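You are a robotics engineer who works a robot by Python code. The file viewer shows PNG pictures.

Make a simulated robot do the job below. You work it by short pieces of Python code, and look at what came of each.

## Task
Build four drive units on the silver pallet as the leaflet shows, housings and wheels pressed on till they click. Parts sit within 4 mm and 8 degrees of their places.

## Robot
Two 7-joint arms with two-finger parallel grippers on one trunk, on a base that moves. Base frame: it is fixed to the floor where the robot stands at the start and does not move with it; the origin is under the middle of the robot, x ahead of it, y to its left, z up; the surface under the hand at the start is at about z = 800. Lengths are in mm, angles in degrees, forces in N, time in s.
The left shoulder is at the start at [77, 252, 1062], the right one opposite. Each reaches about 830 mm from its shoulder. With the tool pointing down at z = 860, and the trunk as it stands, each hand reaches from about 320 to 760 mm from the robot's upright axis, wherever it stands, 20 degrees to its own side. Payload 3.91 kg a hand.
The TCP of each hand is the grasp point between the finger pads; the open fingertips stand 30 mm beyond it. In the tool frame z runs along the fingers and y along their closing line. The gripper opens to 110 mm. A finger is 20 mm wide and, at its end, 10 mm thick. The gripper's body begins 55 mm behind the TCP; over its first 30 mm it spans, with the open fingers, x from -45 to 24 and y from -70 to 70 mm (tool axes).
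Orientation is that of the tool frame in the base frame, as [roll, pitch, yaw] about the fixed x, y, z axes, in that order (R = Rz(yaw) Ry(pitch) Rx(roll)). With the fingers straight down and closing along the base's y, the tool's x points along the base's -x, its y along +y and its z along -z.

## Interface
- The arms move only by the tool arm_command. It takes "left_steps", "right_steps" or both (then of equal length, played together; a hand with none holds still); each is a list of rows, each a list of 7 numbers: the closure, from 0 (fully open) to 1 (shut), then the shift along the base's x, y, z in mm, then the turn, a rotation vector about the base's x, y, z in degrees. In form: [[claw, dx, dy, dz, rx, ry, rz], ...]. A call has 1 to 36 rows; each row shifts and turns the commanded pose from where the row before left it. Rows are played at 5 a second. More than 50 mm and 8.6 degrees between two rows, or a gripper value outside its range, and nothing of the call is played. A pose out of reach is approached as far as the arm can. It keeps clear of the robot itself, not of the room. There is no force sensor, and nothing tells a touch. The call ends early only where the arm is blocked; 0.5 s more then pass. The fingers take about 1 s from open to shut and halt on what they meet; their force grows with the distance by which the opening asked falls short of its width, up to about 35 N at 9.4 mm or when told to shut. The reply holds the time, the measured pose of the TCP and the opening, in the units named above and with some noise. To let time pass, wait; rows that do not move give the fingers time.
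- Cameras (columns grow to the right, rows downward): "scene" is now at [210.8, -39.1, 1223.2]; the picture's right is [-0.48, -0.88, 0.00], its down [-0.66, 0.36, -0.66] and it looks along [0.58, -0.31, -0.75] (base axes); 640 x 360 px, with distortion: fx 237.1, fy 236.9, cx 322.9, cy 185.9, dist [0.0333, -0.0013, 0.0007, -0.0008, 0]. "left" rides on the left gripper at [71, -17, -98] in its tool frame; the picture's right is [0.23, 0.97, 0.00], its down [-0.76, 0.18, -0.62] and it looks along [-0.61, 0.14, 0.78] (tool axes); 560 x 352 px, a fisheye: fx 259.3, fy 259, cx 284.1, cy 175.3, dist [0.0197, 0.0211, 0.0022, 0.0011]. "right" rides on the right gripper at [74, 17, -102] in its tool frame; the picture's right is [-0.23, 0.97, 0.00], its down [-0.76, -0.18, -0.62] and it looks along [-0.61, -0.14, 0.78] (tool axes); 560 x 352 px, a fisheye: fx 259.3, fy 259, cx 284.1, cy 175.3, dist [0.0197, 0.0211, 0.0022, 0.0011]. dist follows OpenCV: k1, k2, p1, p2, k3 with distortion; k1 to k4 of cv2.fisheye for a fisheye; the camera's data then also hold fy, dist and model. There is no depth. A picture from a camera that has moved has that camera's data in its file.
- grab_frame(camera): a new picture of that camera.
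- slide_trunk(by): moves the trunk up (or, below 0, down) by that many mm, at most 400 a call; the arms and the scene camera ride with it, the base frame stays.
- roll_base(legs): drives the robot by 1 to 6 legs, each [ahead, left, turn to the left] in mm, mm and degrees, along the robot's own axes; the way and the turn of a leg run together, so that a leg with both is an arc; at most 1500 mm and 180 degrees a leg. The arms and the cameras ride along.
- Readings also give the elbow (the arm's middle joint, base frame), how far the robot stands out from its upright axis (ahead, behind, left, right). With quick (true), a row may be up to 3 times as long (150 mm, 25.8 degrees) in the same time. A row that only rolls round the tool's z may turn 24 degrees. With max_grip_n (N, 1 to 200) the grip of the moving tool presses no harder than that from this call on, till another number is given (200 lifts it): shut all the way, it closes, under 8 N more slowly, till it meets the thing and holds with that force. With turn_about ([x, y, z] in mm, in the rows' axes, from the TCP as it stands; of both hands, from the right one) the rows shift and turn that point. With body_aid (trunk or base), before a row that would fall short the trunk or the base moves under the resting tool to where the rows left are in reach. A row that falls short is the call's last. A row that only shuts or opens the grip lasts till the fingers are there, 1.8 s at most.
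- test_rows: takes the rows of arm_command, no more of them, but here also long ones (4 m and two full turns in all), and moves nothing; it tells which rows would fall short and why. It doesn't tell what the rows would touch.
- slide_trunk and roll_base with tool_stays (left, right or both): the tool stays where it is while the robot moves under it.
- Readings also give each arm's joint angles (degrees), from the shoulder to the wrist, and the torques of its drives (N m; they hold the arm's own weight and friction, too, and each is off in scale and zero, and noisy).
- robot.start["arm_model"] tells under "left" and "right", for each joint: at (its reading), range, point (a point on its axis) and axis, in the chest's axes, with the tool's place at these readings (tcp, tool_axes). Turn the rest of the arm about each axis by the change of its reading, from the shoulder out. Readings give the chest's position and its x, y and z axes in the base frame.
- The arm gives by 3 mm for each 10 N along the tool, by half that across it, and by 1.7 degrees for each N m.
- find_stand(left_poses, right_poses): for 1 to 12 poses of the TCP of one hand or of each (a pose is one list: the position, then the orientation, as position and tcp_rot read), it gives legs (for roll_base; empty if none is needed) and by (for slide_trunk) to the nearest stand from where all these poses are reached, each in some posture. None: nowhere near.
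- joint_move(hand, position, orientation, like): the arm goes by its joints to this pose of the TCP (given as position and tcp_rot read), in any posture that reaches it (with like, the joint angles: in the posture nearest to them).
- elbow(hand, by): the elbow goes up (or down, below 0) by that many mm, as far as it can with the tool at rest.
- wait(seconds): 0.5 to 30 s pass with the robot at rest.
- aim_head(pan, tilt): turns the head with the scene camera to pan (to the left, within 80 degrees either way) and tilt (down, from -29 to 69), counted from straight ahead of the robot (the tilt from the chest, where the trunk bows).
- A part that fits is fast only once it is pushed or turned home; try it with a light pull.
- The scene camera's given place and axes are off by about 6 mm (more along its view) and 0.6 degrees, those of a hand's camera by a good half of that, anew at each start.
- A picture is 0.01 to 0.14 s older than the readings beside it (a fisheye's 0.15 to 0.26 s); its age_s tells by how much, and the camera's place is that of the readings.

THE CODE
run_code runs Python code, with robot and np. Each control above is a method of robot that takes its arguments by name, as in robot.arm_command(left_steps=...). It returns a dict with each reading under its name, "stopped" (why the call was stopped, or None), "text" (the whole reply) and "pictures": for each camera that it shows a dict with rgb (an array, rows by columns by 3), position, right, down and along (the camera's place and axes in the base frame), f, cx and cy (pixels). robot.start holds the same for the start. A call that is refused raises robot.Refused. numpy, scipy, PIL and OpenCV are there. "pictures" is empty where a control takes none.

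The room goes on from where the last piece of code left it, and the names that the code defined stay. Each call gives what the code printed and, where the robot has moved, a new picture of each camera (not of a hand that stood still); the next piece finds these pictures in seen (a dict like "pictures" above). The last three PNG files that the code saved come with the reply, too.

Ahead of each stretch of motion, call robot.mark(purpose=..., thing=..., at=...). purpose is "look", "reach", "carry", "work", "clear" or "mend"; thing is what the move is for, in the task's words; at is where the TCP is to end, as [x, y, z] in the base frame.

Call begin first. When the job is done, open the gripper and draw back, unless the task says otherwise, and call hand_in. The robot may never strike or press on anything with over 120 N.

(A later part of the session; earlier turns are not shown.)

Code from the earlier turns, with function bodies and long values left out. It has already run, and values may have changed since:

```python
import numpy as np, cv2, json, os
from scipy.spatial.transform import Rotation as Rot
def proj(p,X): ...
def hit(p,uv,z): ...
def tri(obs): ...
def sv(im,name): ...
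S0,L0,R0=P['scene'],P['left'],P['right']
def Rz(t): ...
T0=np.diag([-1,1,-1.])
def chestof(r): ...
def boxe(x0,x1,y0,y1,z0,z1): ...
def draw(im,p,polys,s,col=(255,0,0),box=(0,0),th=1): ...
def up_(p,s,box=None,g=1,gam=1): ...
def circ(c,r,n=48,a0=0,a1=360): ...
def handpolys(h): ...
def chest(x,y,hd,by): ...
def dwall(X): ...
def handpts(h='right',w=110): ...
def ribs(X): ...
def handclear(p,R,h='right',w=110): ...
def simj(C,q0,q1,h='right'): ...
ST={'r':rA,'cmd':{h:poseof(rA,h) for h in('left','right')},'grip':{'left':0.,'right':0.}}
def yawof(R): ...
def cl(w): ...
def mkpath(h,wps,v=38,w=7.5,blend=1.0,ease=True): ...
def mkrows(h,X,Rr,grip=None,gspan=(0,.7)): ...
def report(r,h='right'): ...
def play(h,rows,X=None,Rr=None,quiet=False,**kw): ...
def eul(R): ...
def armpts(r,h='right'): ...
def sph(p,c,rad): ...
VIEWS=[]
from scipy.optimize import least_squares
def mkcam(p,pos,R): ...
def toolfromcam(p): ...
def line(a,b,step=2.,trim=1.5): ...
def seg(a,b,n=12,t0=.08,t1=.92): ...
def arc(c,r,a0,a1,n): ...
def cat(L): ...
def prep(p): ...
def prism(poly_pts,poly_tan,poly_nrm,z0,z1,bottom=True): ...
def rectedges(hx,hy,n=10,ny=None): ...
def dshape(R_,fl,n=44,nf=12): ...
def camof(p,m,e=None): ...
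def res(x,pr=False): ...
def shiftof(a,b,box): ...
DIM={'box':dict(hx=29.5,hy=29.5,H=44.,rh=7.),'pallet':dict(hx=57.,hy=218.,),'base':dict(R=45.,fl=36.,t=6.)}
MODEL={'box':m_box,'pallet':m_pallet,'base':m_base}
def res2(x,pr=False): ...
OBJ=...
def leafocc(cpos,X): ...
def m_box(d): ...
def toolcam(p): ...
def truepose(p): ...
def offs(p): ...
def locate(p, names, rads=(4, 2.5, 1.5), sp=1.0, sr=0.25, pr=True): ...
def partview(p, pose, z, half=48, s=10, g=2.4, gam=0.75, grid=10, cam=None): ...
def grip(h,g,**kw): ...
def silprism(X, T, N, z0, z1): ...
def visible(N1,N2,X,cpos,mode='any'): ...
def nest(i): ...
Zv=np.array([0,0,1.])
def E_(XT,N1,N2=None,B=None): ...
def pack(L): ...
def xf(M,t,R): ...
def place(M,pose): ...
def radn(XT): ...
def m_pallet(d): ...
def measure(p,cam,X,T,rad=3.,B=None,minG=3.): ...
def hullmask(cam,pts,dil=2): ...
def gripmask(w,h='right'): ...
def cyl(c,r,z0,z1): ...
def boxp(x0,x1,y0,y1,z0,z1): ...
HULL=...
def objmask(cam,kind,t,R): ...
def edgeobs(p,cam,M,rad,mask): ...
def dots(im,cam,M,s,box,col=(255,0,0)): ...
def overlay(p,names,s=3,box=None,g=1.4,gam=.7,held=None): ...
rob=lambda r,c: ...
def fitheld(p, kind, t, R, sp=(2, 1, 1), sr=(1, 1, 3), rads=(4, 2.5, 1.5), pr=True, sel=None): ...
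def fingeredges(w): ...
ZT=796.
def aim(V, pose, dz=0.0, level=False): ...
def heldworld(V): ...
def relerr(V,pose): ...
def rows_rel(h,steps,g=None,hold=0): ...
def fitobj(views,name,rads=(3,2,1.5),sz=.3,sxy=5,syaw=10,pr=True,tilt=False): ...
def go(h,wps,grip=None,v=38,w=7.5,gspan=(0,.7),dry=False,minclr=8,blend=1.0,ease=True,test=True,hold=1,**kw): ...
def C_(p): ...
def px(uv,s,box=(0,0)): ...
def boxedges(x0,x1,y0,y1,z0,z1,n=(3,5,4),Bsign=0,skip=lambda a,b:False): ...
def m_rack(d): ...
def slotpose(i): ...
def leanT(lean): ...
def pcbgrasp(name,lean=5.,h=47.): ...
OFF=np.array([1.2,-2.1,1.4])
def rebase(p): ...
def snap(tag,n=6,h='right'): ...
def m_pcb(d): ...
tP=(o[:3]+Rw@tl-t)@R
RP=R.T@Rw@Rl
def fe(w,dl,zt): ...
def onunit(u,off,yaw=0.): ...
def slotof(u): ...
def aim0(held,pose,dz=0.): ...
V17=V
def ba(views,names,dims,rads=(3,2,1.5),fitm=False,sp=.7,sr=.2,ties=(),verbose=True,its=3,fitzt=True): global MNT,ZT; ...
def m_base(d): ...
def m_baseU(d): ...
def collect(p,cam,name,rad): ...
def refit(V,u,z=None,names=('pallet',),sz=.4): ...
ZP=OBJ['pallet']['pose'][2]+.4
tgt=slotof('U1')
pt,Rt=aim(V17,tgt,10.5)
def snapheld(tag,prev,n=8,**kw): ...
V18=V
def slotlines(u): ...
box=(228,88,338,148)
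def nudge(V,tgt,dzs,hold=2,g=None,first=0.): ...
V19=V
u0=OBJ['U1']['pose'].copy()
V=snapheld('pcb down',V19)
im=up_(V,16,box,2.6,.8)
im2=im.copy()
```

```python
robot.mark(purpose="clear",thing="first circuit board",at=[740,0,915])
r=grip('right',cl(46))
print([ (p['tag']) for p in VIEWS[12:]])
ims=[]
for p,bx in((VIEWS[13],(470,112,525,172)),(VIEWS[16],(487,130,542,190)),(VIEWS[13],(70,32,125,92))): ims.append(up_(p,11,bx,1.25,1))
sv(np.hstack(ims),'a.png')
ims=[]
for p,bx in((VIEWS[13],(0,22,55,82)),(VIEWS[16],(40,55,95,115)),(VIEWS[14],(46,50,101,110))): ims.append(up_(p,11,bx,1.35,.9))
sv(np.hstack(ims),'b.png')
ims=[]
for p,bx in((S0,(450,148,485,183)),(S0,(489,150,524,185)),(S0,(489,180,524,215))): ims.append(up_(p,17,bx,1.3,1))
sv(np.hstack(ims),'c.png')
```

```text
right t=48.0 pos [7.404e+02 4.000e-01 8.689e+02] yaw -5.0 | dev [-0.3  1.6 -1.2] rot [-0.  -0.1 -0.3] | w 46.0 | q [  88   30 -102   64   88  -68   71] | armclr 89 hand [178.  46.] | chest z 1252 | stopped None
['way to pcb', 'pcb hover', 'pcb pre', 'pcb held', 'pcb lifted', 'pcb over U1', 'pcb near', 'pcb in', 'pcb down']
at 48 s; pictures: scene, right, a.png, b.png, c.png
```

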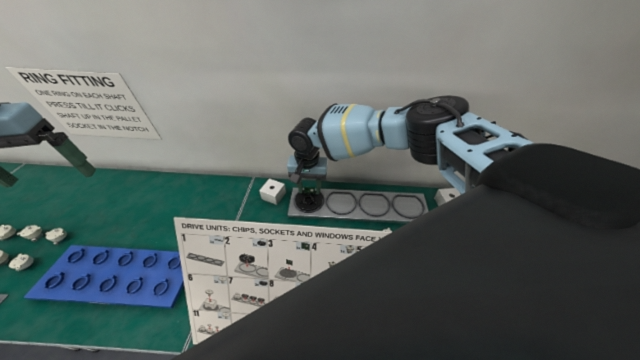

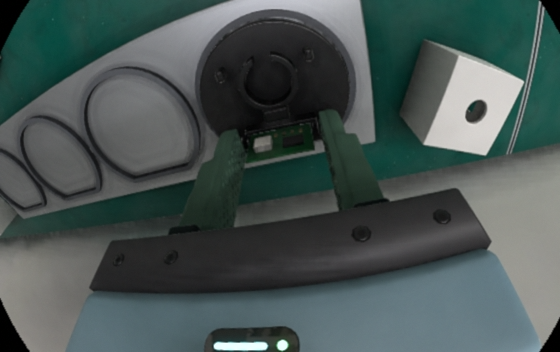

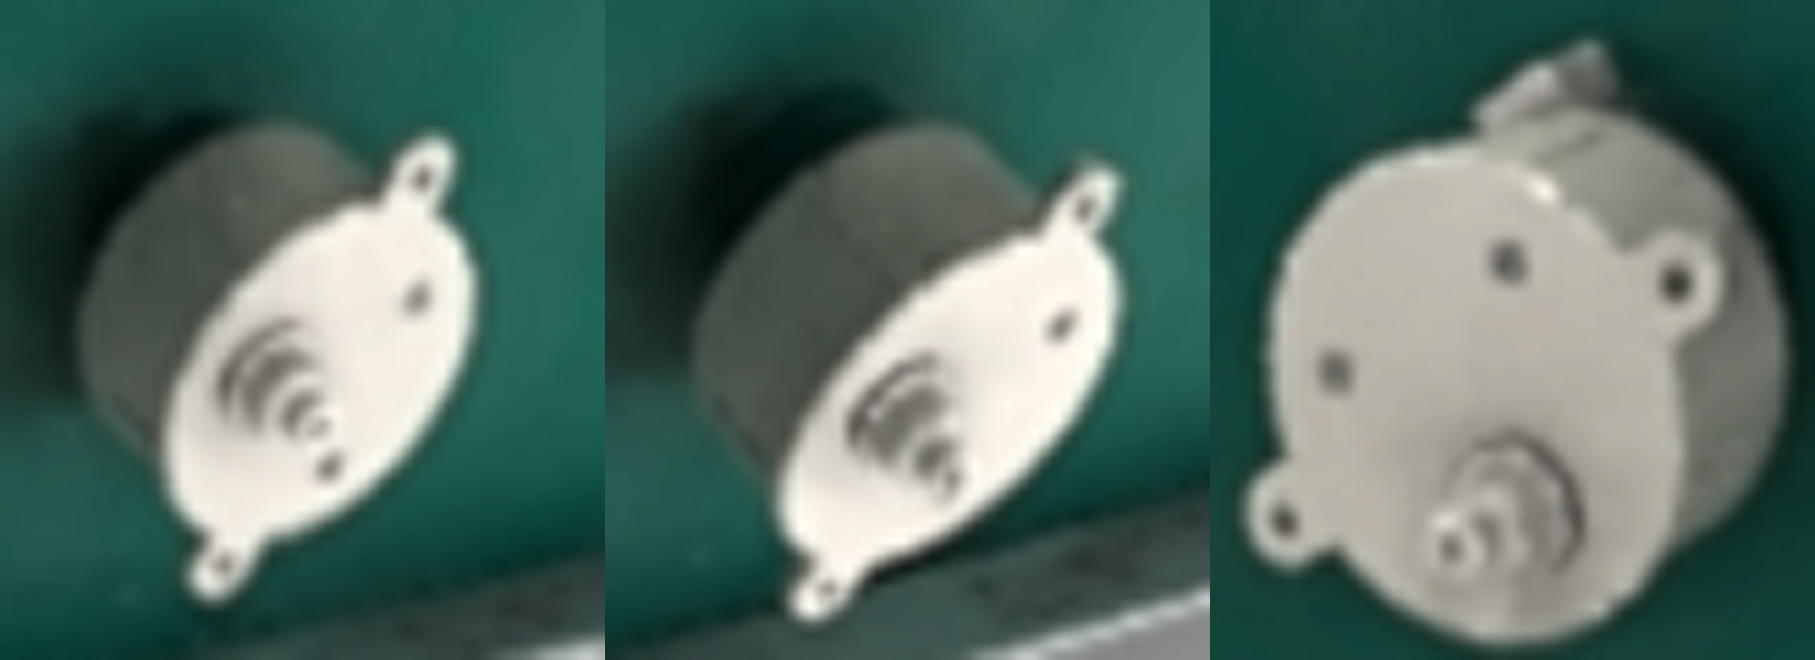

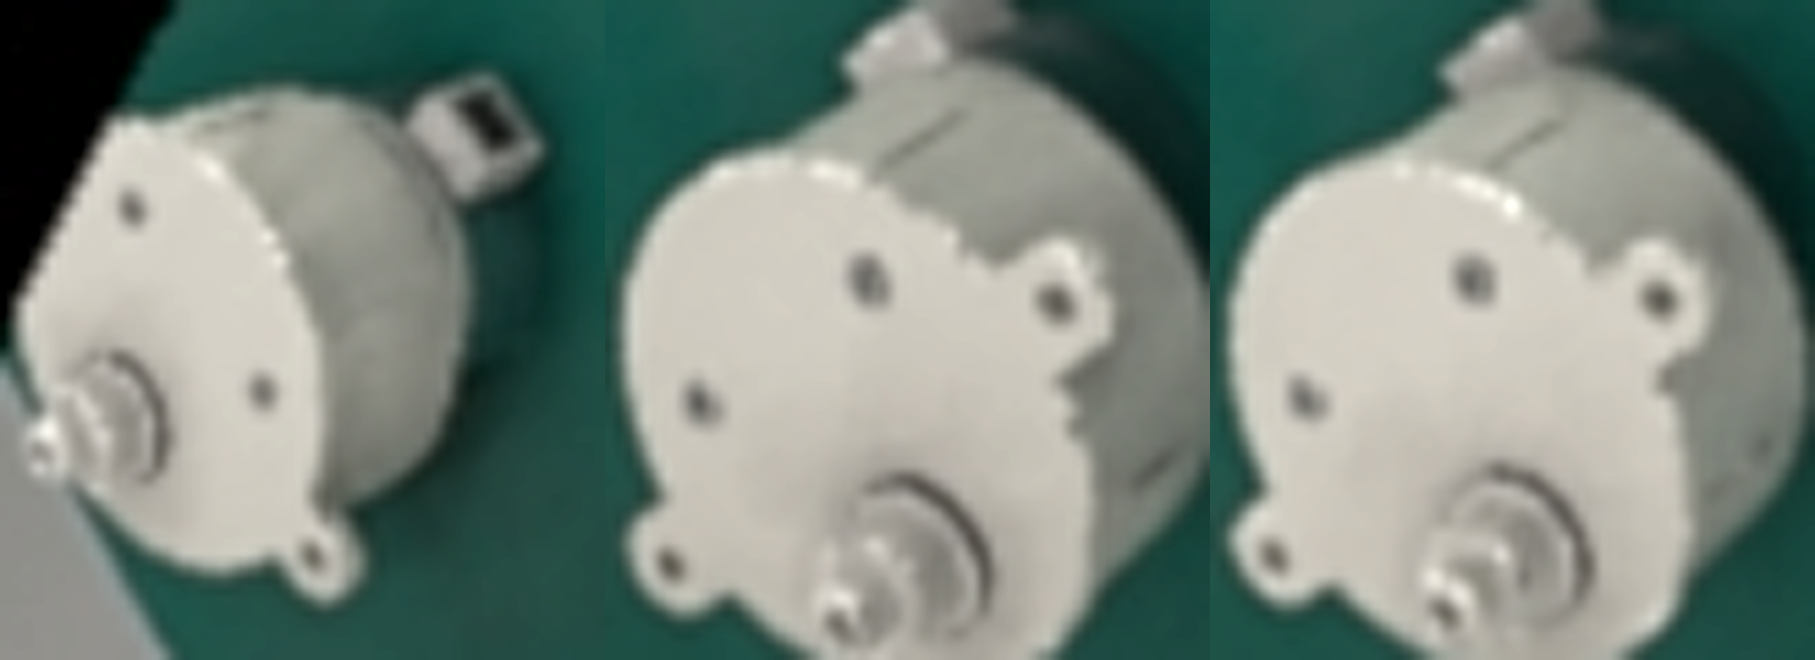

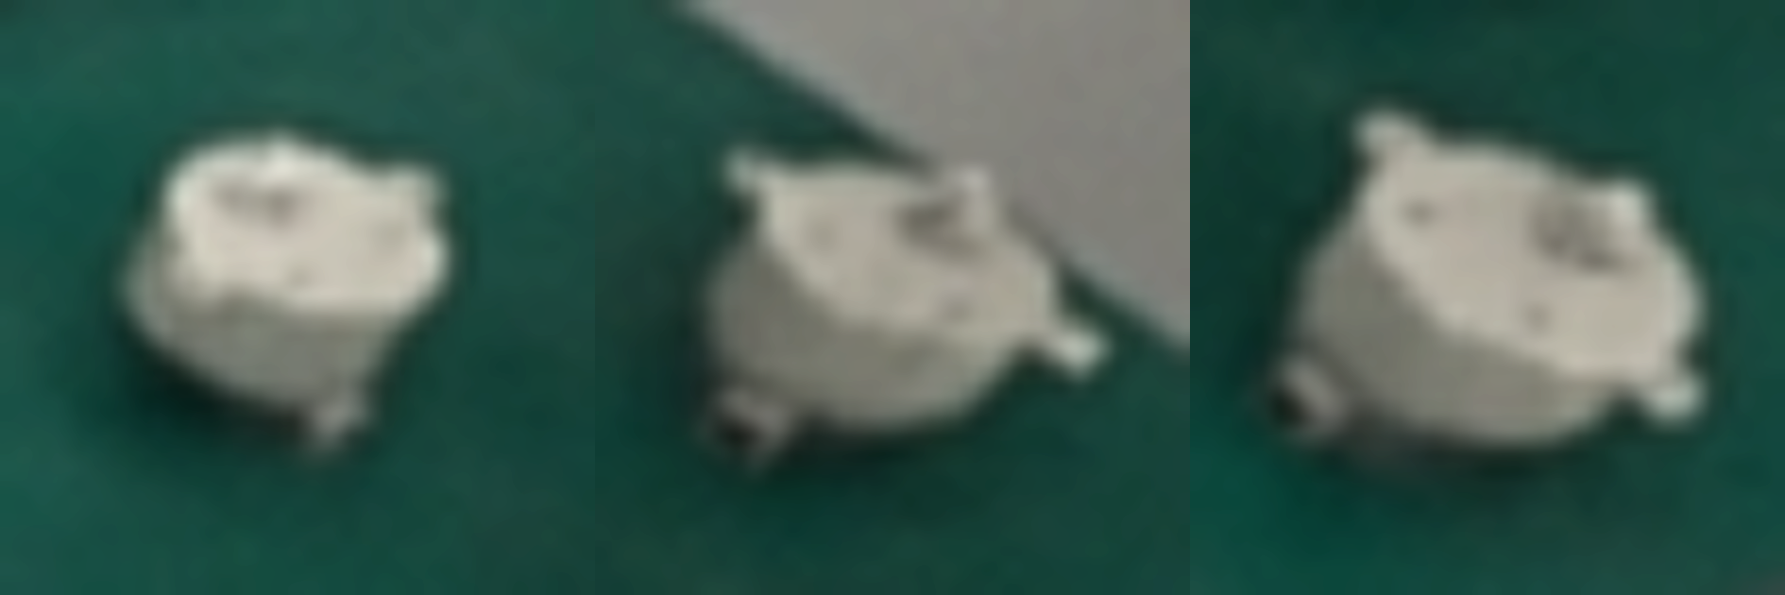

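```python
V12,V13,V14,V15,V16=VIEWS[12:17]
for p in(V15,V16): locate(p,['rack','H1'],pr=False)
A=lambda u:px(u,14,(185,12));Bq=lambda u:px(u,11,(470,112));Cq=lambda u:px((u[0]-605,u[1]),11,(487,130))
F={}
for nm,a,b,c in[('ear1',(485,200),(422,178),(1085,207)),('ear2',(525,903),(222,565),(827,587)),('riv1',(622,405),(416,297),(1060,325)),('tip',(324,598),(322,428),(950,470))]:
    F[nm],e=tri([(C_(V12),A(a)),(C_(V13),Bq(b)),(C_(V16),Cq(c))]);print(nm,F[nm].round(1),np.round(e,1))
c=(F['ear1']+F['ear2'])/2;print('centre',c.round(1),'ears',np.linalg.norm(F['ear1']-F['ear2']).round(1),'tip off',(F['tip']-c).round(1))
D1=lambda u:px((u[0]-1210,u[1]),11,(70,32));D2=lambda u:px((u[0]-605,u[1]),11,(40,55));D3=lambda u:px((u[0]-1210,u[1]),11,(46,50))
G={}
for nm,a,b,c_,d in[('ear1',(1676,283),(1055,300),(1658,298),(645/3,335/3)),('ear2',(1284,519),(670,565),(1272,555),(569/3,353/3)),('tip',(1450,546),(843,618),(1444,607),None)]:
    G[nm],e=tri([(C_(V13),D1(a)),(C_(V16),D2(b)),(C_(V14),D3(c_))]+([(C_(VIEWS[0]),d)] if d else []));print(nm,G[nm].round(1),np.round(e,1))
def cyl_edges(c,r,z0,z1,n=24,top=True,bot=True,a0=0,a1=None):
    a1=a0+360-360/n if a1 is None else a1;L=[]
    if top: a=arc((c[0],c[1],z1),r,a0,a1,n);L.append(E_(a,Zv,radn(a)))
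    if bot: a=arc((c[0],c[1],z0),r,a0,a1,n);L.append(E_(a,radn(a)))
    return L
def m_motor(d):
    # origin under the gearbox's axis, x toward the shaft (back), the socket at -x
    H=d['H'];L=[]
    for a0,a1 in((-72,72),(108,252)): L+=cyl_edges((0,0),d['R'],0,H,18,True,False,a0,a1)
    L+=cyl_edges((0,0),d['R'],d['hc'],H,30,False,True)
    for sg in(1,-1):
        a=arc((0,sg*d['ey'],H),d['er'],90*sg-90,90*sg+90,7);L.append(E_(a,Zv,None,-radn(a)))
        a=arc((0,sg*d['ey'],H),d['eh'],0,300,6);L.append(E_(a,Zv,None,radn(a)))
    x0,hy,z0,z1=-d['sl'],d['sw'],d['sz0'],d['sz1']
    L.append(E_(seg((x0,-hy,z1),(x0,hy,z1),4,.2,.8),Zv,(-1,0,0)));L.append(E_(seg((x0,-hy,z0),(x0,hy,z0),4,.2,.8),(-1,0,0)))
    for sg in(1,-1):
        L.append(E_(seg((x0,sg*hy,z1),(x0+4,sg*hy,z1),3,.2,.9),Zv,(0,sg,0)));L.append(E_(seg((x0,sg*hy,z0),(x0,sg*hy,z1),3,.2,.8),(-1,0,0),(0,sg,0)))
    return pack(L)
MODEL['motor']=m_motor;DIM['motor']=dict(R=17.7,H=32.,hc=12.,ey=20.5,er=3.8,eh=1.2,sl=24.,sw=4.5,sz0=1.,sz1=8.)
HULL['motor']=lambda d:[cyl((0,0),18,d['hc'],d['H']),cyl((-2.5,0),13,0,d['hc']),boxp(-4,4,-25,25,d['H']-1,d['H']),boxp(-d['sl'],0,-5,5,0,9),cyl((8.5,0),4,d['H'],d['H']+12)]
def motorpose(e1,e2,tip):
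    c=(e1+e2)/2;v=e1-e2;x=np.array([v[1],-v[0]]);x*=np.sign(x@(tip-c)[:2]);return np.array([c[0],c[1],ZT,np.degrees(np.arctan2(x[1],x[0]))])
OBJ['M4']=dict(kind='motor',pose=motorpose(F['ear1'],F['ear2'],F['tip']));OBJ['M1']=dict(kind='motor',pose=motorpose(G['ear1'],G['ear2'],G['tip']));print(OBJ['M4'],OBJ['M1'])
DIM['motor']['H']=float(c[2]-ZT)
def crop(p,name,half=32,zc=15): uv=proj(C_(p),OBJ[name]['pose'][:3]+[0,0,zc]).round().astype(int);x0=int(np.clip(uv[0]-half,0,560-2*half));y0=int(np.clip(uv[1]-half,0,352-2*half));return (x0,y0,x0+2*half,y0+2*half)
def multi(items,fn,s=9,half=34,g=1.3,gam=.9): sv(np.hstack([overlay(p,[n],s,crop(p,n,half),g,gam) for p,n in items]),fn)
multi([(V12,'M4'),(V16,'M4'),(V13,'M1')],'a.png')
```

```text
ear1 [ 568.4 -219.8  825. ] [0.1 0.3 0.1]
ear2 [ 607.  -233.6  824.7] [0.2 0.3 0.1]
riv1 [ 581.7 -217.1  824.8] [0.1 0.  0.1]
tip [ 584.9 -234.3  833.3] [0.1 0.6 0.5]
centre [ 587.7 -226.7  824.8] ears 41.0 tip off [-2.8 -7.6  8.4]
ear1 [ 418.8 -516.7  826.7] [0.4 0.1 0.2 0.1]
ear2 [ 417.2 -556.9  827.2] [0.4 0.2 0.2 0.1]
tip [ 425.9 -539.7  832.8] [0.4 0.2 0.2]
{'kind': 'motor', 'pose': array([ 587.66083328, -226.7260762 ,  796.49544044, -109.65545971])} {'kind': 'motor', 'pose': array([ 417.9921196 , -536.804378  ,  796.49544044,   -2.30665345])}
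at 48 s; pictures: a.png
```

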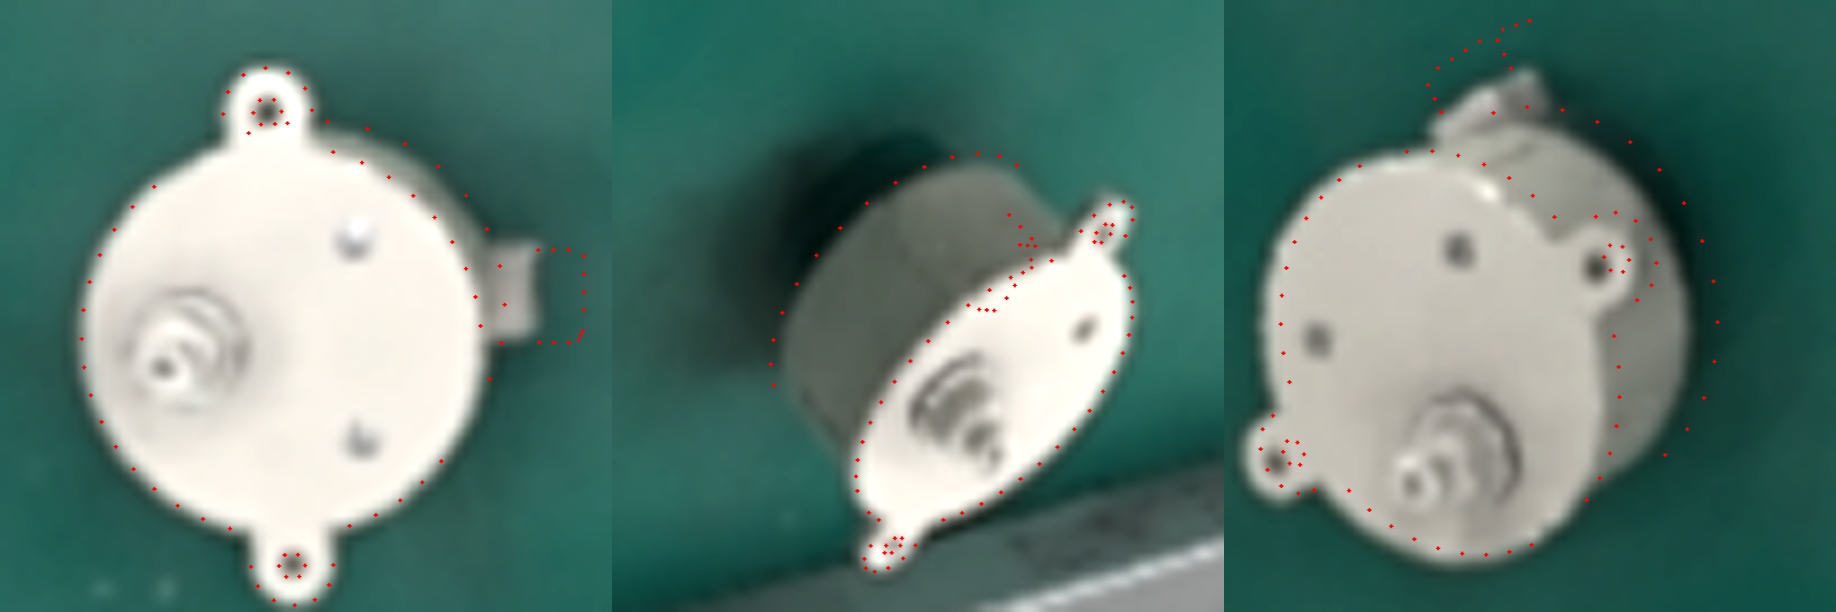

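```python
DIM['motor'].update(R=17.5,sl=20.,sw=4.2,hc=13.,er=3.6)
def mfromears(p,e1,e2,tip):
    z=ZT+DIM['motor']['H'];return motorpose(hit(C_(p),e1,z),hit(C_(p),e2,z),hit(C_(p),tip,z+8.4))
OBJ['M1']['pose']=mfromears(V13,D1((1676,283)),D1((1284,519)),D1((1450,546)))
V0=VIEWS[0]
OBJ['M2']=dict(kind='motor',pose=mfromears(V0,px((421,255),3),px((465,324),3),px((429,298),3)))
OBJ['M3']=dict(kind='motor',pose=mfromears(V0,px((536,68),3),px((550,164),3),px((520,121),3)))
MN=['M1','M2','M3','M4'];print([OBJ[n]['pose'].round(1) for n in MN])
_m=m_motor
def m_motor(d):
    M=_m(d);k=M[0][:,0]<-18;k&=M[0][:,2]<d['hc']-1
    # the socket is only seen from the front
    M[2][k]=np.where(np.abs(M[2][k][:,2:3])>.5,np.array([-.7,0,.7]),M[2][k]);return M
def selfocc(name,cam,k):
    o=OBJ[name];d=DIM['motor'];M=m_motor(d);X=M[0][k];c=(cam['position']-o['pose'][:3])@Rz(np.radians(o['pose'][3]));return motorfree(X,c)
def motorfree(X,c):
    d=DIM['motor'];ok=np.ones(len(X),bool);low=X[:,2]<d['hc']-1
    for z in np.linspace(d['hc'],d['H'],5):
        Y=X+(c-X)*((z-X[:,2])/(c[2]-X[:,2]))[:,None];ok&=~(low&(np.hypot(Y[:,0],Y[:,1])<d['R']+1))
    return ok
MODEL['motor']=_m
_collect2=collect
def collect(p,cam,name,rad):
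    k,uv,n=_collect2(p,cam,name,rad)
    if OBJ[name]['kind']=='motor':
        ok=selfocc(name,cam,k)
        if np.linalg.norm(cam['position']-OBJ[name]['pose'][:3])>260: ok&=~((k>=66)&(k<92)&((k-66)%13>=7))
        k,uv,n=k[ok],uv[ok],n[ok]
    return k,uv,n
V15['only']=V16['only']=MN+['rack','H1']
ba([V0,VIEWS[5],V12,V13,V14,V16],MN+['rack','H1','H2','H3','pallet'],[('motor',k) for k in DIM['motor']],rads=(3,2,1.5,1.2),fitzt=False)
multi([(V12,'M4'),(V13,'M2'),(V14,'M1')],'a.png')
```

```text
[array([ 417.7, -539.1,  796.5,   -2.5]), array([ 366.4, -608. ,  796.5,  -81.6]), array([ 307. , -526.2,  796.5, -102.4]), array([ 587.7, -226.7,  796.5, -109.7])]
MNT [-2.46  0.75  2.94 -0.32 -0.5  -0.37] ZT 796.5 0.0
start [ 0.99  0.32 -1.38  0.1   0.1   0.05] M1:78/0.26 M2:76/0.24 M3:68/0.21 rack:89/0.25 H1:84/0.21 H3:18/0.35 pallet:123/0.42
up [ 0.81  0.83 -0.28  0.05  0.16 -0.01] M1:71/0.25 M2:73/0.27 M3:70/0.24 rack:112/0.27 H1:84/0.29 H2:75/0.18 H3:84/0.33 pallet:252/0.27
way to pcb [-0.76  0.07 -0.05  0.2  -0.24  0.02] M4:77/0.19 rack:31/0.25 H1:86/0.20 H2:68/0.24 H3:86/0.19 pallet:287/0.19
pcb hover [ 0.55 -0.43  0.15  0.12 -0.14 -0.03] M1:82/0.24 M2:40/0.25 M4:63/0.17 rack:131/0.18 H1:38/0.18 pallet:95/0.39
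pcb pre [ 0.73  0.33  0.22 -0.09  0.32 -0.07] M1:79/0.21 M4:62/0.26 rack:116/0.21 H1:18/0.20 pallet:100/0.55
pcb lifted [-0.76 -0.13 -1.17 -0.1   0.01 -0.17] M1:80/0.21 M4:62/0.22 rack:115/0.20 H1:12/0.18
M1 [ 418.7 -538.2  796.5   -2.2]
M2 [ 367.1 -607.4  796.5  -82.8]
M3 [ 307.6 -526.3  796.5 -101.4]
M4 [ 587.9 -226.7  796.5 -109.4]
rack [ 505.9 -337.   799.    -4.8]
H1 [ 590.3 -437.3  796.5  -28.3]
H2 [ 720.5 -449.   796.5    6.1]
H3 [ 688.4 -564.1  796.5  -38.4]
pallet [ 708.6 -154.7  811.4   -3.7]
{'motor.R': (17.68, 0.03), 'motor.H': (28.46, 0.17), 'motor.hc': (13.85, 0.2), 'motor.ey': (20.49, 0.08), 'motor.er': (3.56, 0.06), 'motor.eh': (1.05, 0.06), 'motor.sl': (19.73, 0.09), 'motor.sw': (4.09, 0.12), 'motor.sz0': (1.64, 0.39), 'motor.sz1': (8.05, 0.28)}
at 48 s; pictures: a.png
```

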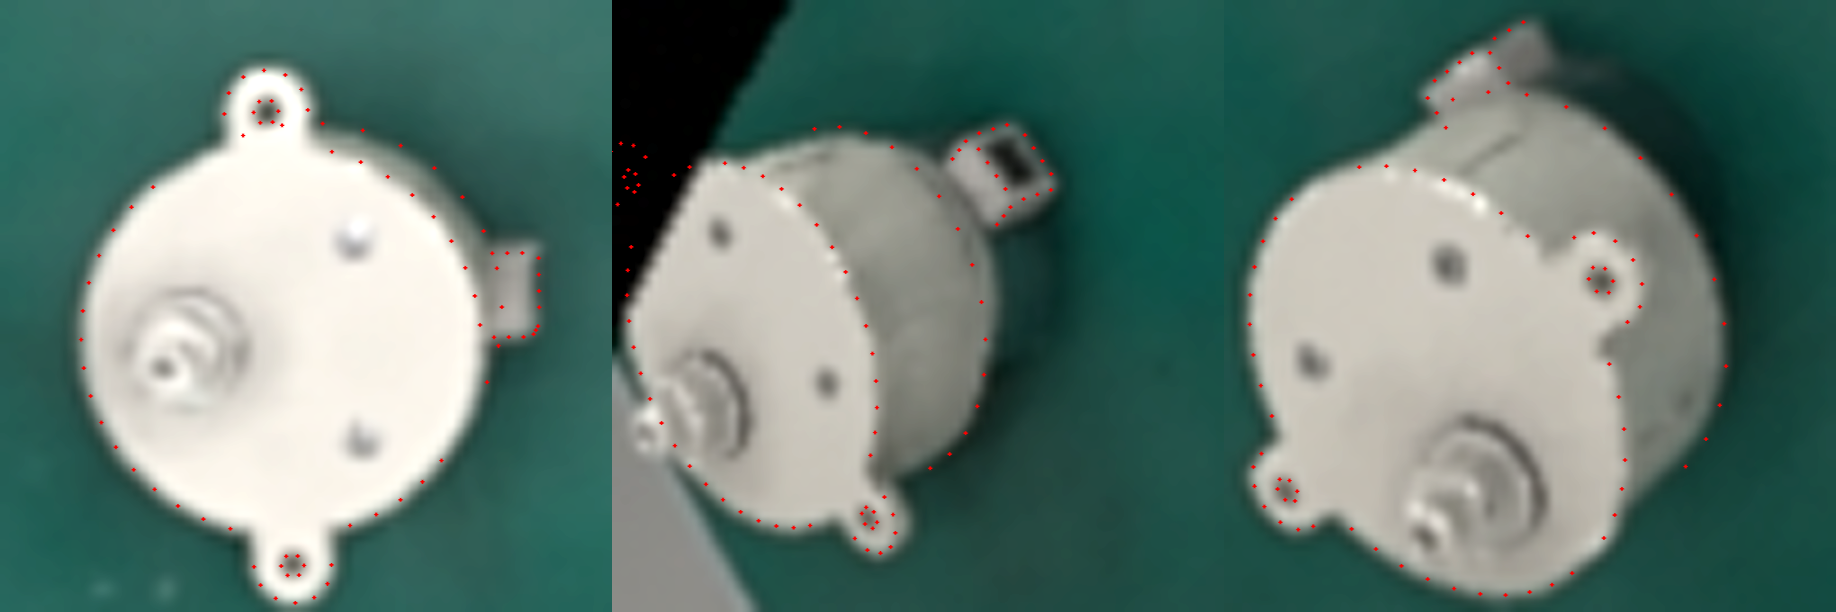

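```python
def canview(p,n,s=9,half=34,ex=-3,rc=12.4):
    bx=crop(p,n,half,8);im=up_(p,s,bx,5,.8);im2=im.copy();o=OBJ[n]['pose'];R=Rz(np.radians(o[3]))
    draw(im2,C_(p),[o[:3]+circ((ex,0,0),rc)@R.T],s,(255,0,0),bx);draw(im2,C_(p),[o[:3]+circ((0,0,0),rc)@R.T],s,(255,255,0),bx);return im,cv2.addWeighted(im,.4,im2,.6,0)
a=[canview(p,n) for p,n in[(V16,'M4'),(V13,'M2'),(V16,'M1')]]
sv(np.vstack([np.hstack([x[0] for x in a]),np.hstack([x[1] for x in a])]),'a.png')
```

```text
at 48 s; pictures: a.png
```

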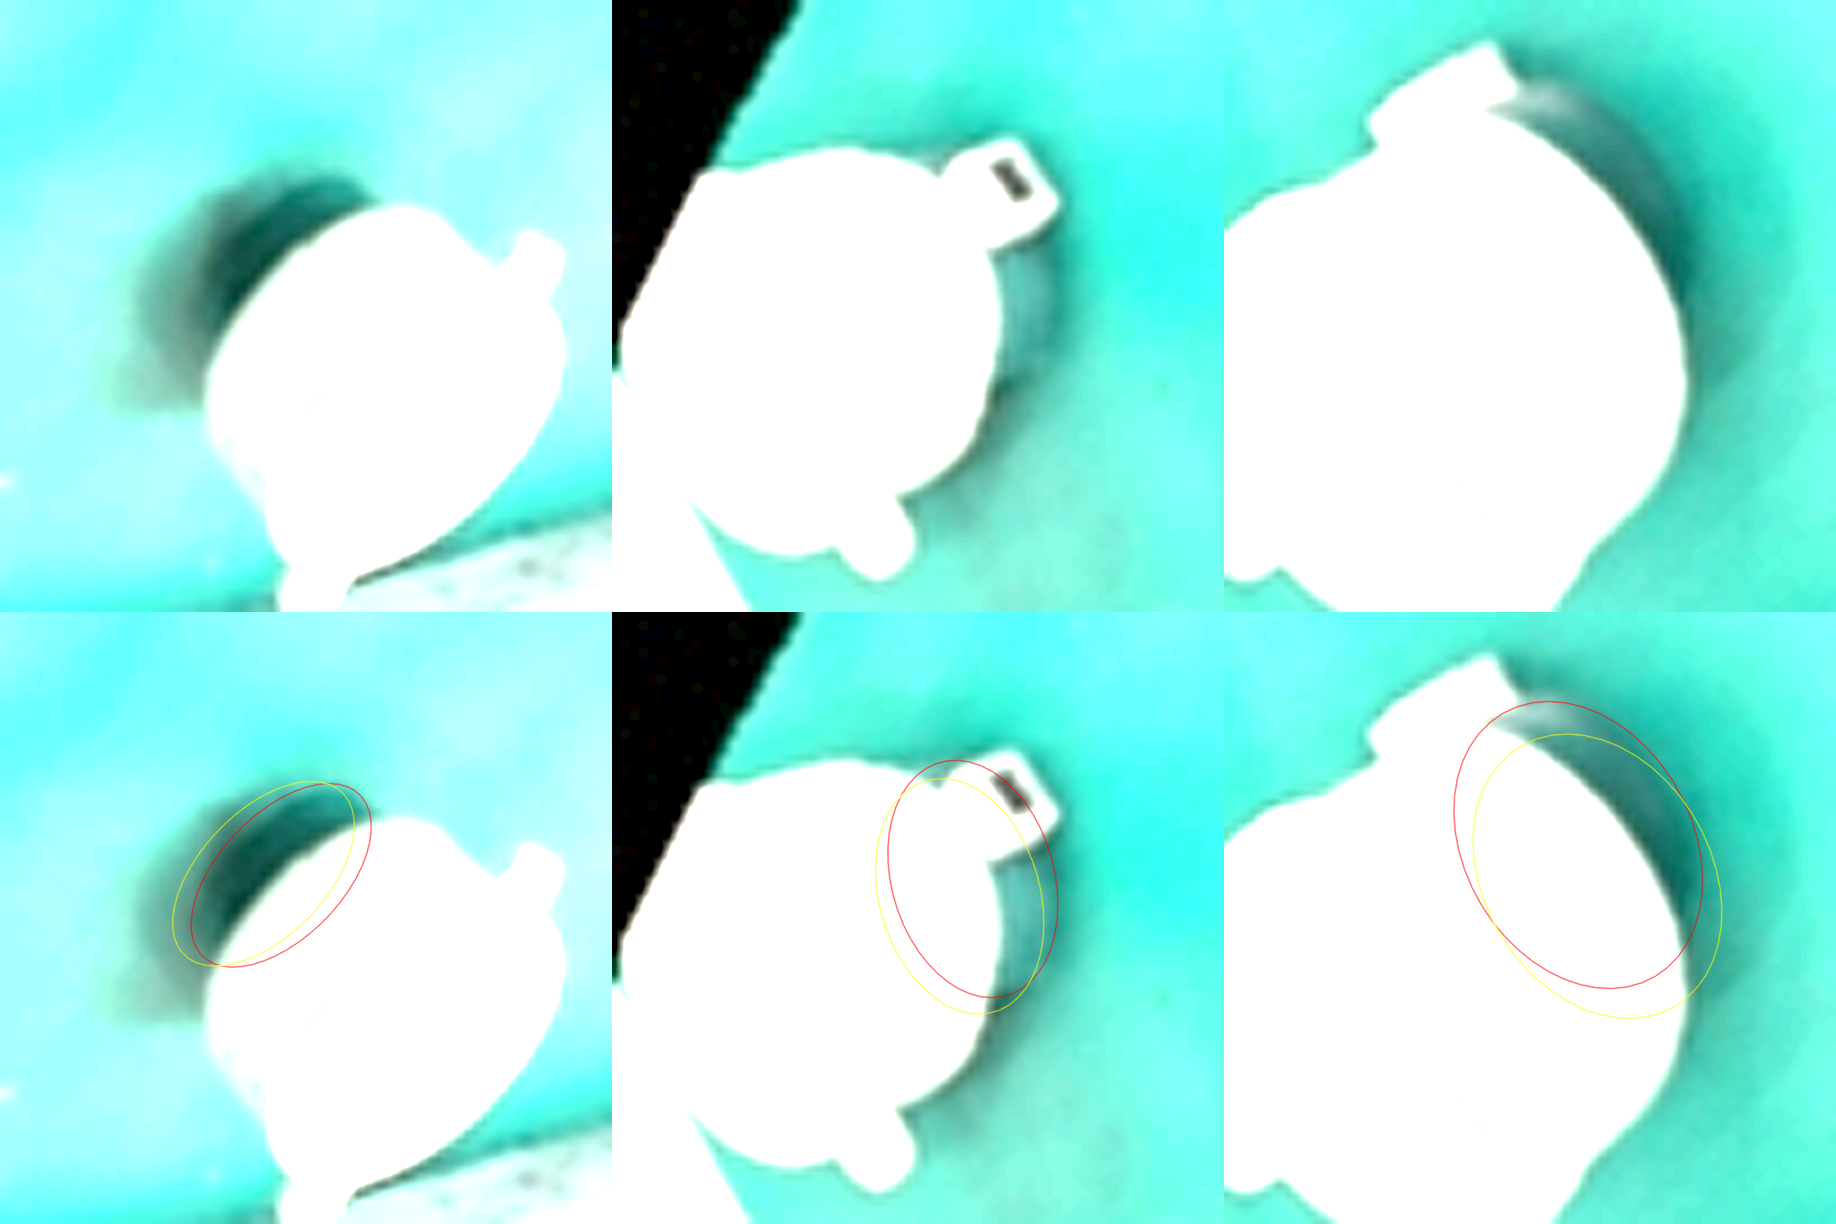

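```python
OBJ['U1']['pose']=u0.copy()
p0=ST['cmd']['right'][0];o=OBJ['M1']['pose'];pt=np.array([o[0],o[1],847.])+OFF
robot.mark(purpose="reach",thing="first motor",at=[float(a) for a in pt])
r=go('right',[(p0+[0,0,52],None),(pt+[25,30,68],o[3]),(pt+[0,0,36],o[3])],grip=cl(60),gspan=(.2,.8),v=40,hold=2)
V=snap('M1 hover',6);V21=V;locate(V,['rack','H1','M2'],sp=.8,sr=.2);fitobj([V],'M1',sz=.05)
sv(overlay(V,['M1','M2','rack','H1'],g=1.3,gam=.8),'a.png')
```

```text
right t=52.5 pos [ 421.2 -539.8  882.6] yaw -2.5 | dev [ 1.3  0.5 -1.8] rot [ 0.2 -0.  -0.3] | w 59.6 | q [  82  134 -124  125   71  -44   27] | armclr 208 hand [268. 318.] | chest z 1252 | stopped None
M1 hover e [ 1.    0.08 -1.6   0.2  -0.06 -0.26] n 211 res 0.24 true [ 419.7 -538.1  881.4] cmd-true [ 0.2 -2.2  3. ] [-0.2   0.11  0.31]
M1 [ 418.64 -538.15  796.49   -2.43] moved [-0.1   0.02 -0.   -0.26] tilt [0. 0.] n 84 res 0.21
at 53 s; pictures: scene, right, a.png
```

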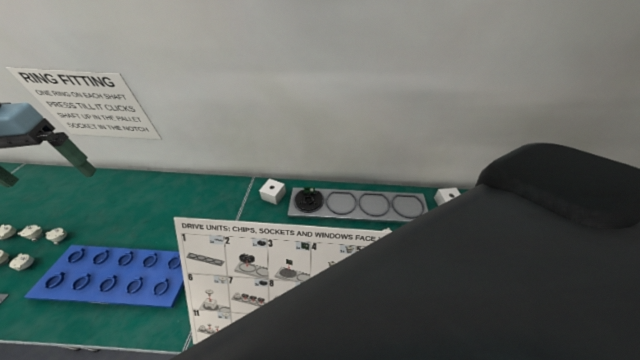

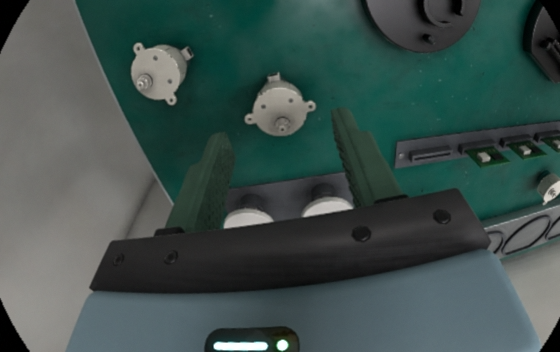

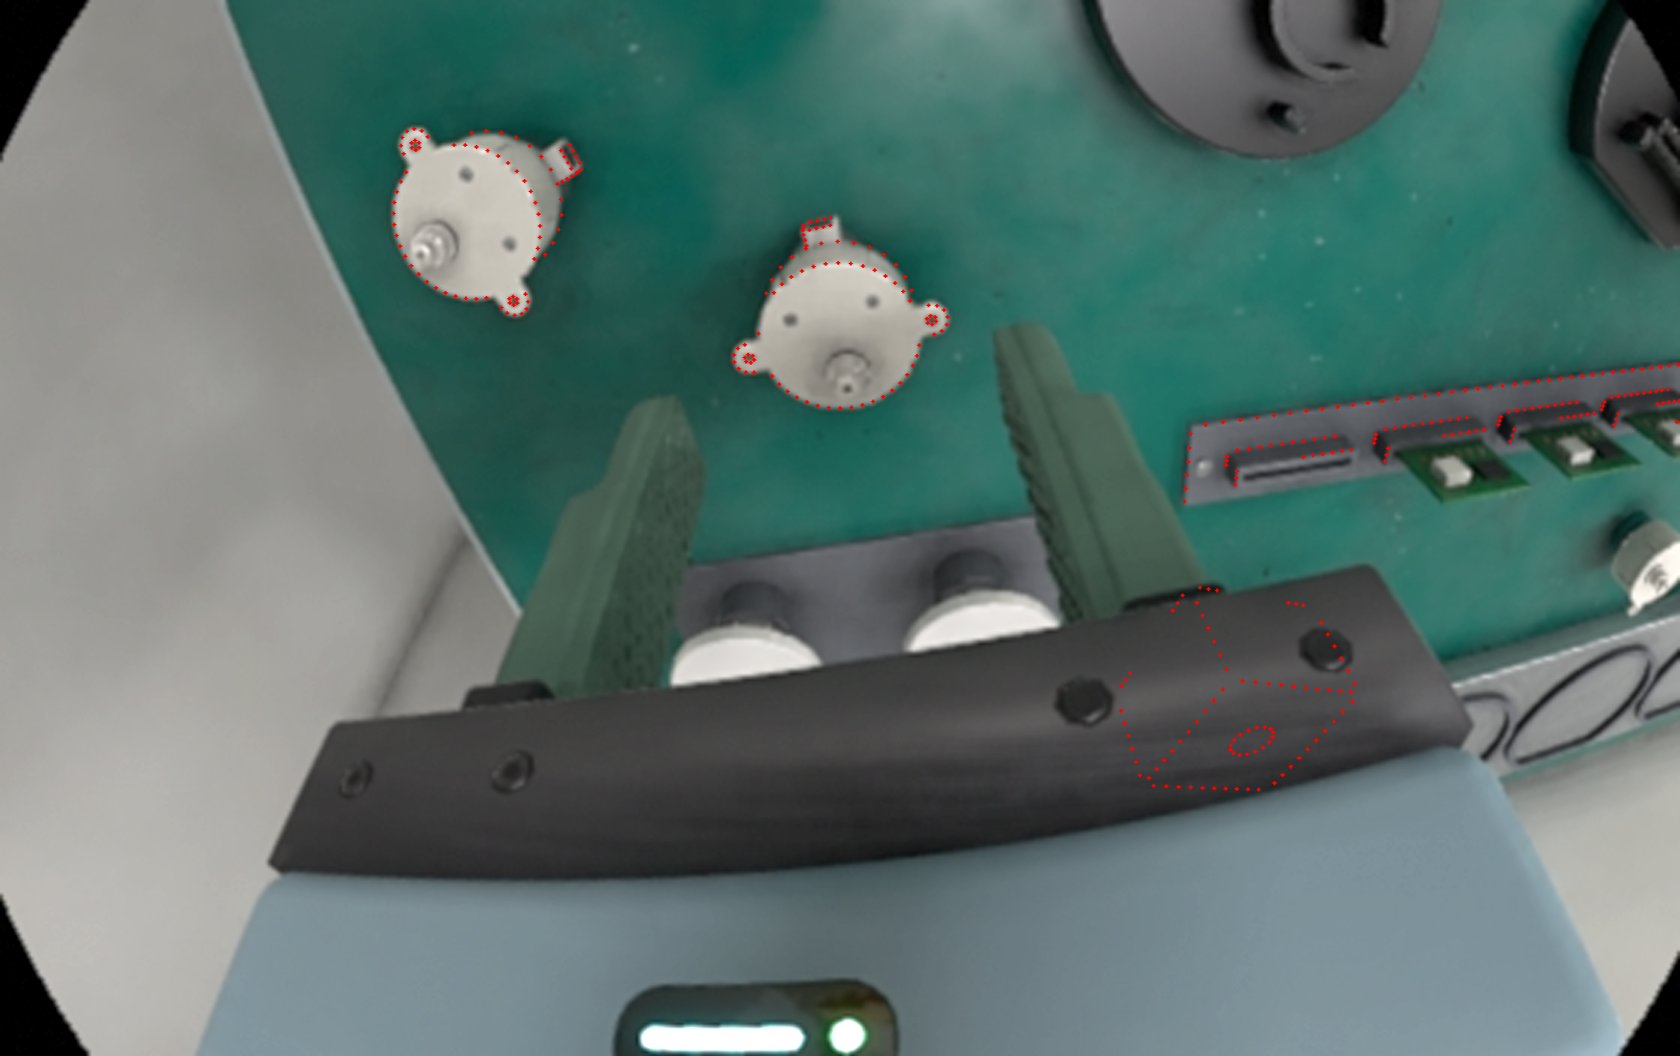

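```python
o=OBJ['M1']['pose'];op,oR=offs(V21);op=(op+OFF)/2
r=go('right',[(np.array([o[0]+.5,o[1],847.])+op,o[3]+.2)],v=16,hold=0)
r=grip('right',1.0,max_grip_n=20)
V=snap('M1 held',6);V22=V;locate(V,['rack','M2'],sp=.8,sr=.2)
def intool(V,name):
    t,R=truepose(V);o=OBJ[name]['pose'];return (o[:3]-t)@R,R.T@Rz(np.radians(o[3]))
def edgeobs_h(p,cam,M,rad,mask): return edgeobs(p,cam,M,rad,mask)
def fitheld(p,kind,t,R,sp=(2,1,1),sr=(1,1,3),rads=(4,2.5,1.5),pr=True,sel=None,usemask=True):
    cam=toolcam(p);M0=MODEL[kind](DIM[kind]);x=np.zeros(6);p.setdefault('gm',gripmask(p['grip']))
    if kind=='motor': kk=motorfree(M0[0],(cam['position']-t)@R);M0=[a[kk] for a in M0]
    if sel is not None: kk=sel(M0[0]);M0=[a[kk] for a in M0]
    P_=lambda x:(t+x[:3],Rot.from_rotvec(x[3:],degrees=True).as_matrix()@R)
    mask=p['gm'] if usemask else BODYMASK
    for rad in rads:
        k,uv,n=edgeobs(p,cam,xf(M0,*P_(x)),rad,mask)
        rr=lambda x:((proj(cam,M0[0][k]@P_(x)[1].T+P_(x)[0])-uv)*n).sum(1)
        s=least_squares(lambda x:np.r_[rob(rr(x),.5)/.6,x[:3]/sp,x[3:]/sr],x,method='lm');x=s.x
    t2,R2_=P_(x);p['hm']=objmask(cam,kind,t2,R2_);p['held']=(kind,t2,R2_)
    if pr: print('held',kind,t2.round(2),'rot',Rot.from_matrix(T0@R2_).as_rotvec(degrees=True).round(2),'d',x.round(2),'sd',np.sqrt(np.diag(np.linalg.inv(s.jac.T@s.jac))).round(2),'n',len(k),'res %.2f'%(np.median(np.abs(rr(x)))*1.48))
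    return t2,R2_
BODYMASK=np.zeros((352,560),np.uint8);cv2.fillPoly(BODYMASK,[np.array([[108,232],[200,231],[300,217],[400,196],[470,179],[490,200],[493,245],[560,352],[50,352],[87,288]])],1);BODYMASK=BODYMASK>0
tM,RM=intool(V,'M1');print(tM.round(2))
tM,RM=fitheld(V,'motor',tM,RM,sp=(1.5,1.5,.3),sr=(1,1,3))
sv(overlay(V,[],12,(215,65,355,175),1.4,.9,held=V['held']),'a.png')
```

```text
right t=53.9 pos [ 420.5 -540.5  849. ] yaw -2.4 | dev [ 0.7 -0.2 -0.2] rot [ 0.2  0.1 -0.2] | w 59.6 | q [  86  130 -131  121   67  -41   30] | armclr 208 hand [270. 319.] | chest z 1252 | stopped None
right t=55.5 pos [ 420.6 -540.5  849. ] yaw -2.4 | dev [ 0.8 -0.2 -0.2] rot [ 0.2 -0.  -0.2] | w 46.9 | q [  86  130 -131  121   67  -41   30] | armclr 208 hand [270. 319.] | chest z 1252 | stopped None
M1 held e [ 0.94 -0.6  -0.57  0.12 -0.05 -0.18] n 188 res 0.35 true [ 419.6 -538.8  847.2] cmd-true [ 0.3 -1.5  2. ] [-0.12  0.1   0.23]
[ 1.05  0.49 50.74]
held motor [ 1.03 -0.18 50.78] rot [-0.09 -0.01 -0.27] d [-0.02 -0.66  0.04 -0.04 -0.1   0.3 ] sd [0.23 0.28 0.24 0.62 0.4  0.65] n 66 res 0.28
at 56 s; pictures: scene, right, a.png
```

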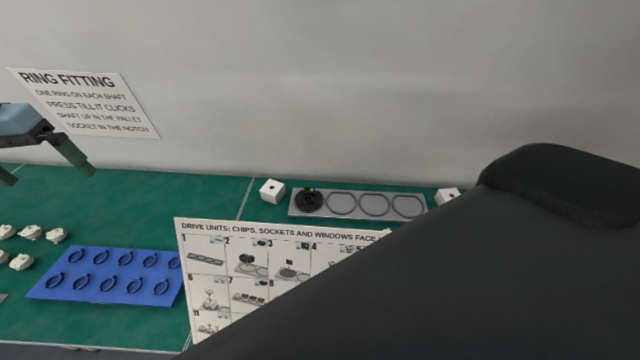

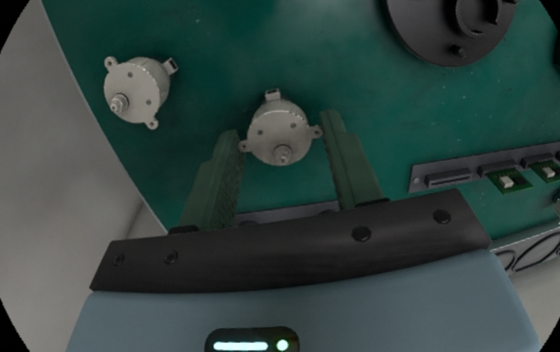

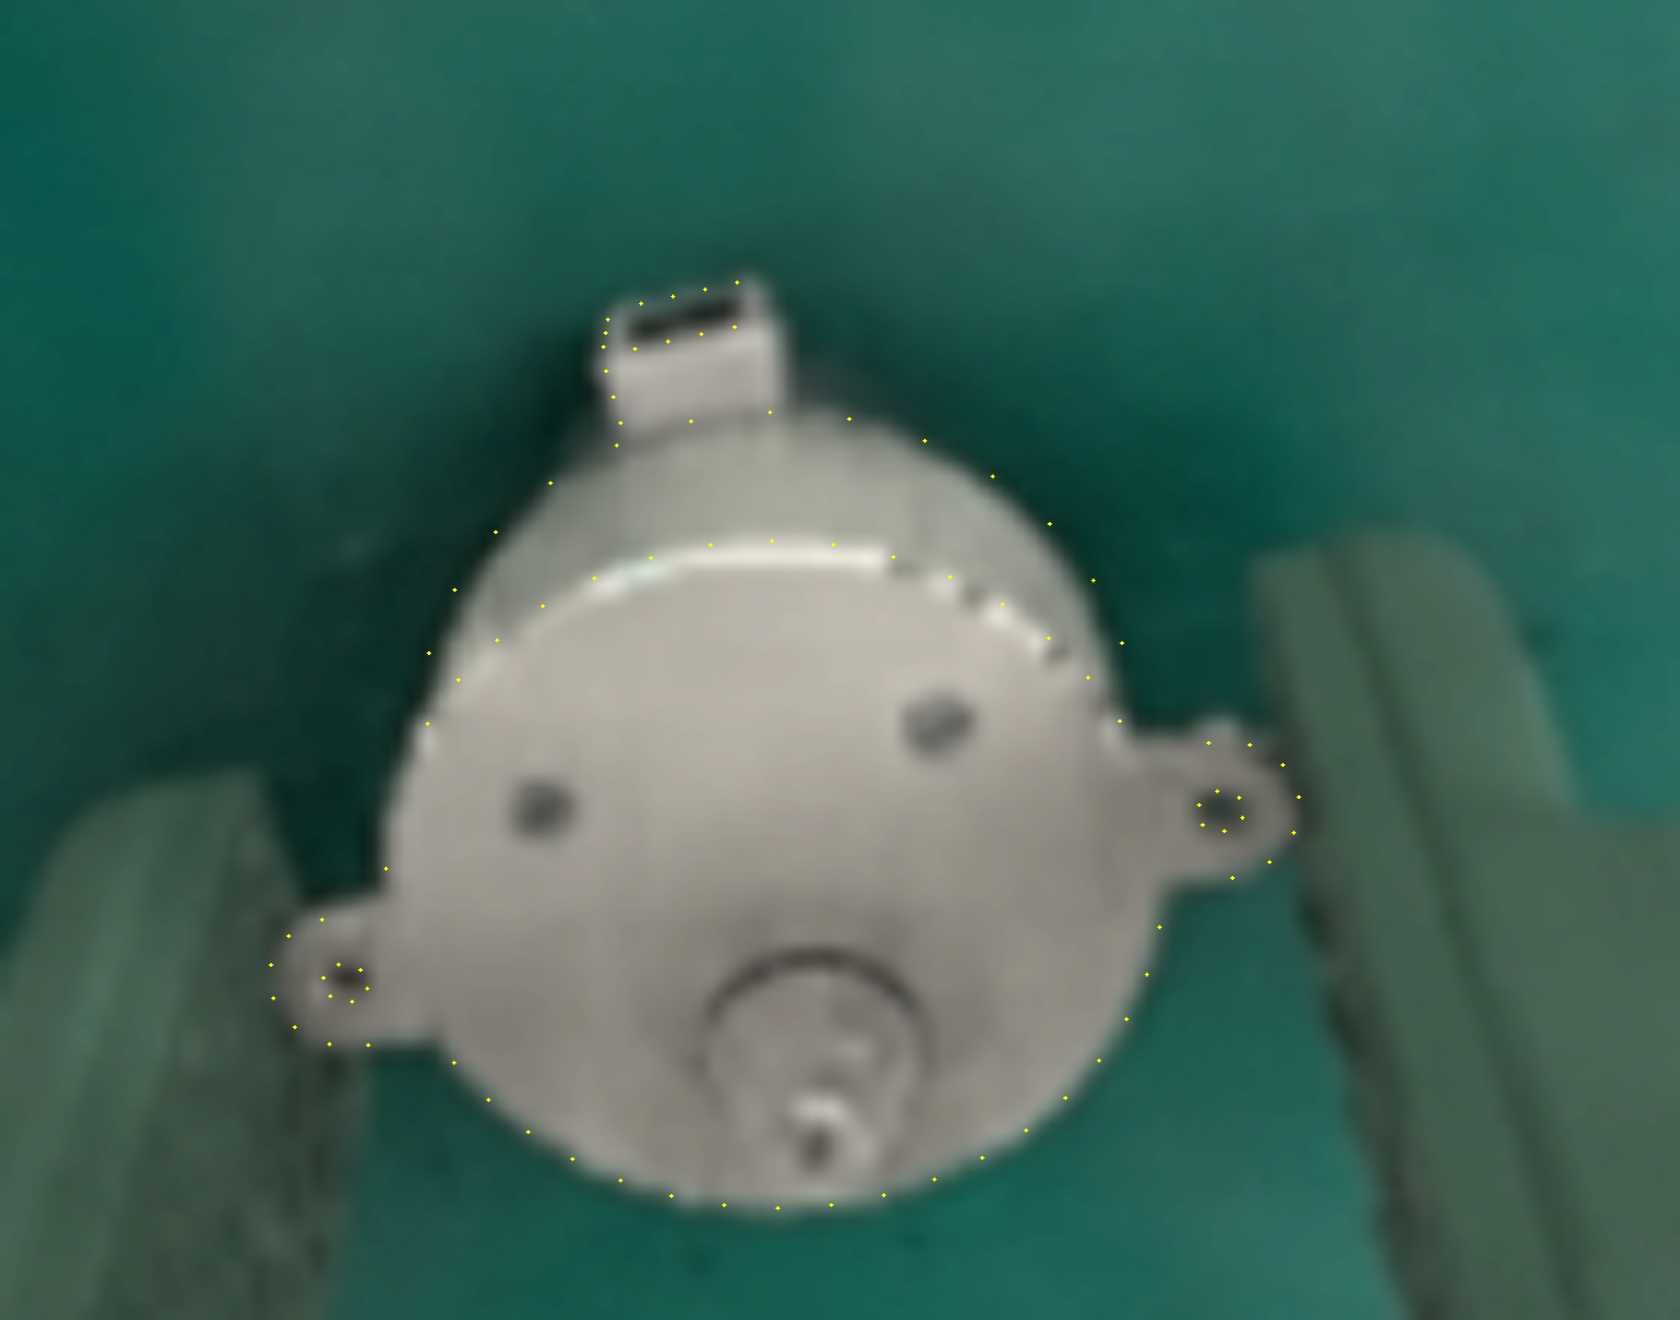

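```python
def motorof(u): return onunit(u,(DIM['base']['mx']+3.1,0,DIM['base']['t']))
tgt=motorof('U1');pt,Rt=aim0(V22['held'],tgt,16);pt=pt+[0,-1,.5]
robot.mark(purpose="carry",thing="first motor",at=[float(a) for a in pt-[0,0,16]])
p0=ST['cmd']['right'][0]
r=go('right',[(p0+[5,10,68],None),(pt+[-25,-25,32],Rt),(pt,Rt)],v=38,hold=2)
V=snap('M1 over U1',8);V23=V;V['occ']={'pallet':['U1']};V['full']=[0]
tM,RM=fitheld(V,'motor',tM,RM,sp=(1.,1.,.3),sr=(1,4,2))
OBJ['UP1']=dict(kind='pcbL',pose=slotof('U1'),table=False);DIM['pcbL']=dict(DIM['pcb'],lean=4.5);V['occ']['U1']=['UP1']
refit(V,'U1',ZP,('pallet','H4'),sz=.05);relerr(V,motorof('U1'))
sv(overlay(V,['U1','UP1'],8,(175,10,385,190),1.8,.7,held=V['held']),'a.png')
```

```text
right t=60.2 pos [715.8   2.2 891.3] yaw -4.5 | dev [ 0.4  1.  -0.6] rot [-0.1  0.  -0. ] | w 46.9 | q [  90   33 -102   73   86  -70   77] | armclr 100 hand [147.  70.] | chest z 1252 | stopped None
held motor [ 1.22 -0.24 50.72] rot [-0.09  0.27 -0.44] d [ 0.18 -0.07 -0.06  0.    0.28  0.16] sd [0.22 0.28 0.24 0.61 0.4  0.66] n 67 res 0.33
M1 over U1 e [-0.4   0.6  -1.16 -0.09 -0.02  0.09] n 422 res 0.22 true [713.8   3.9 889.3] cmd-true [ 1.6 -2.7  2.6] [ 0.09  0.07 -0.04]
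U1 [720.82   4.04 811.56  -7.75] moved [-0.42  0.49  0.   -3.  ] tilt [0. 0.] n 14 res 0.24
part - place: d [ 0.05 -1.46 15.4 ] rot [-0.18  0.19  2.88]
at 60 s; pictures: scene, right, a.png
```

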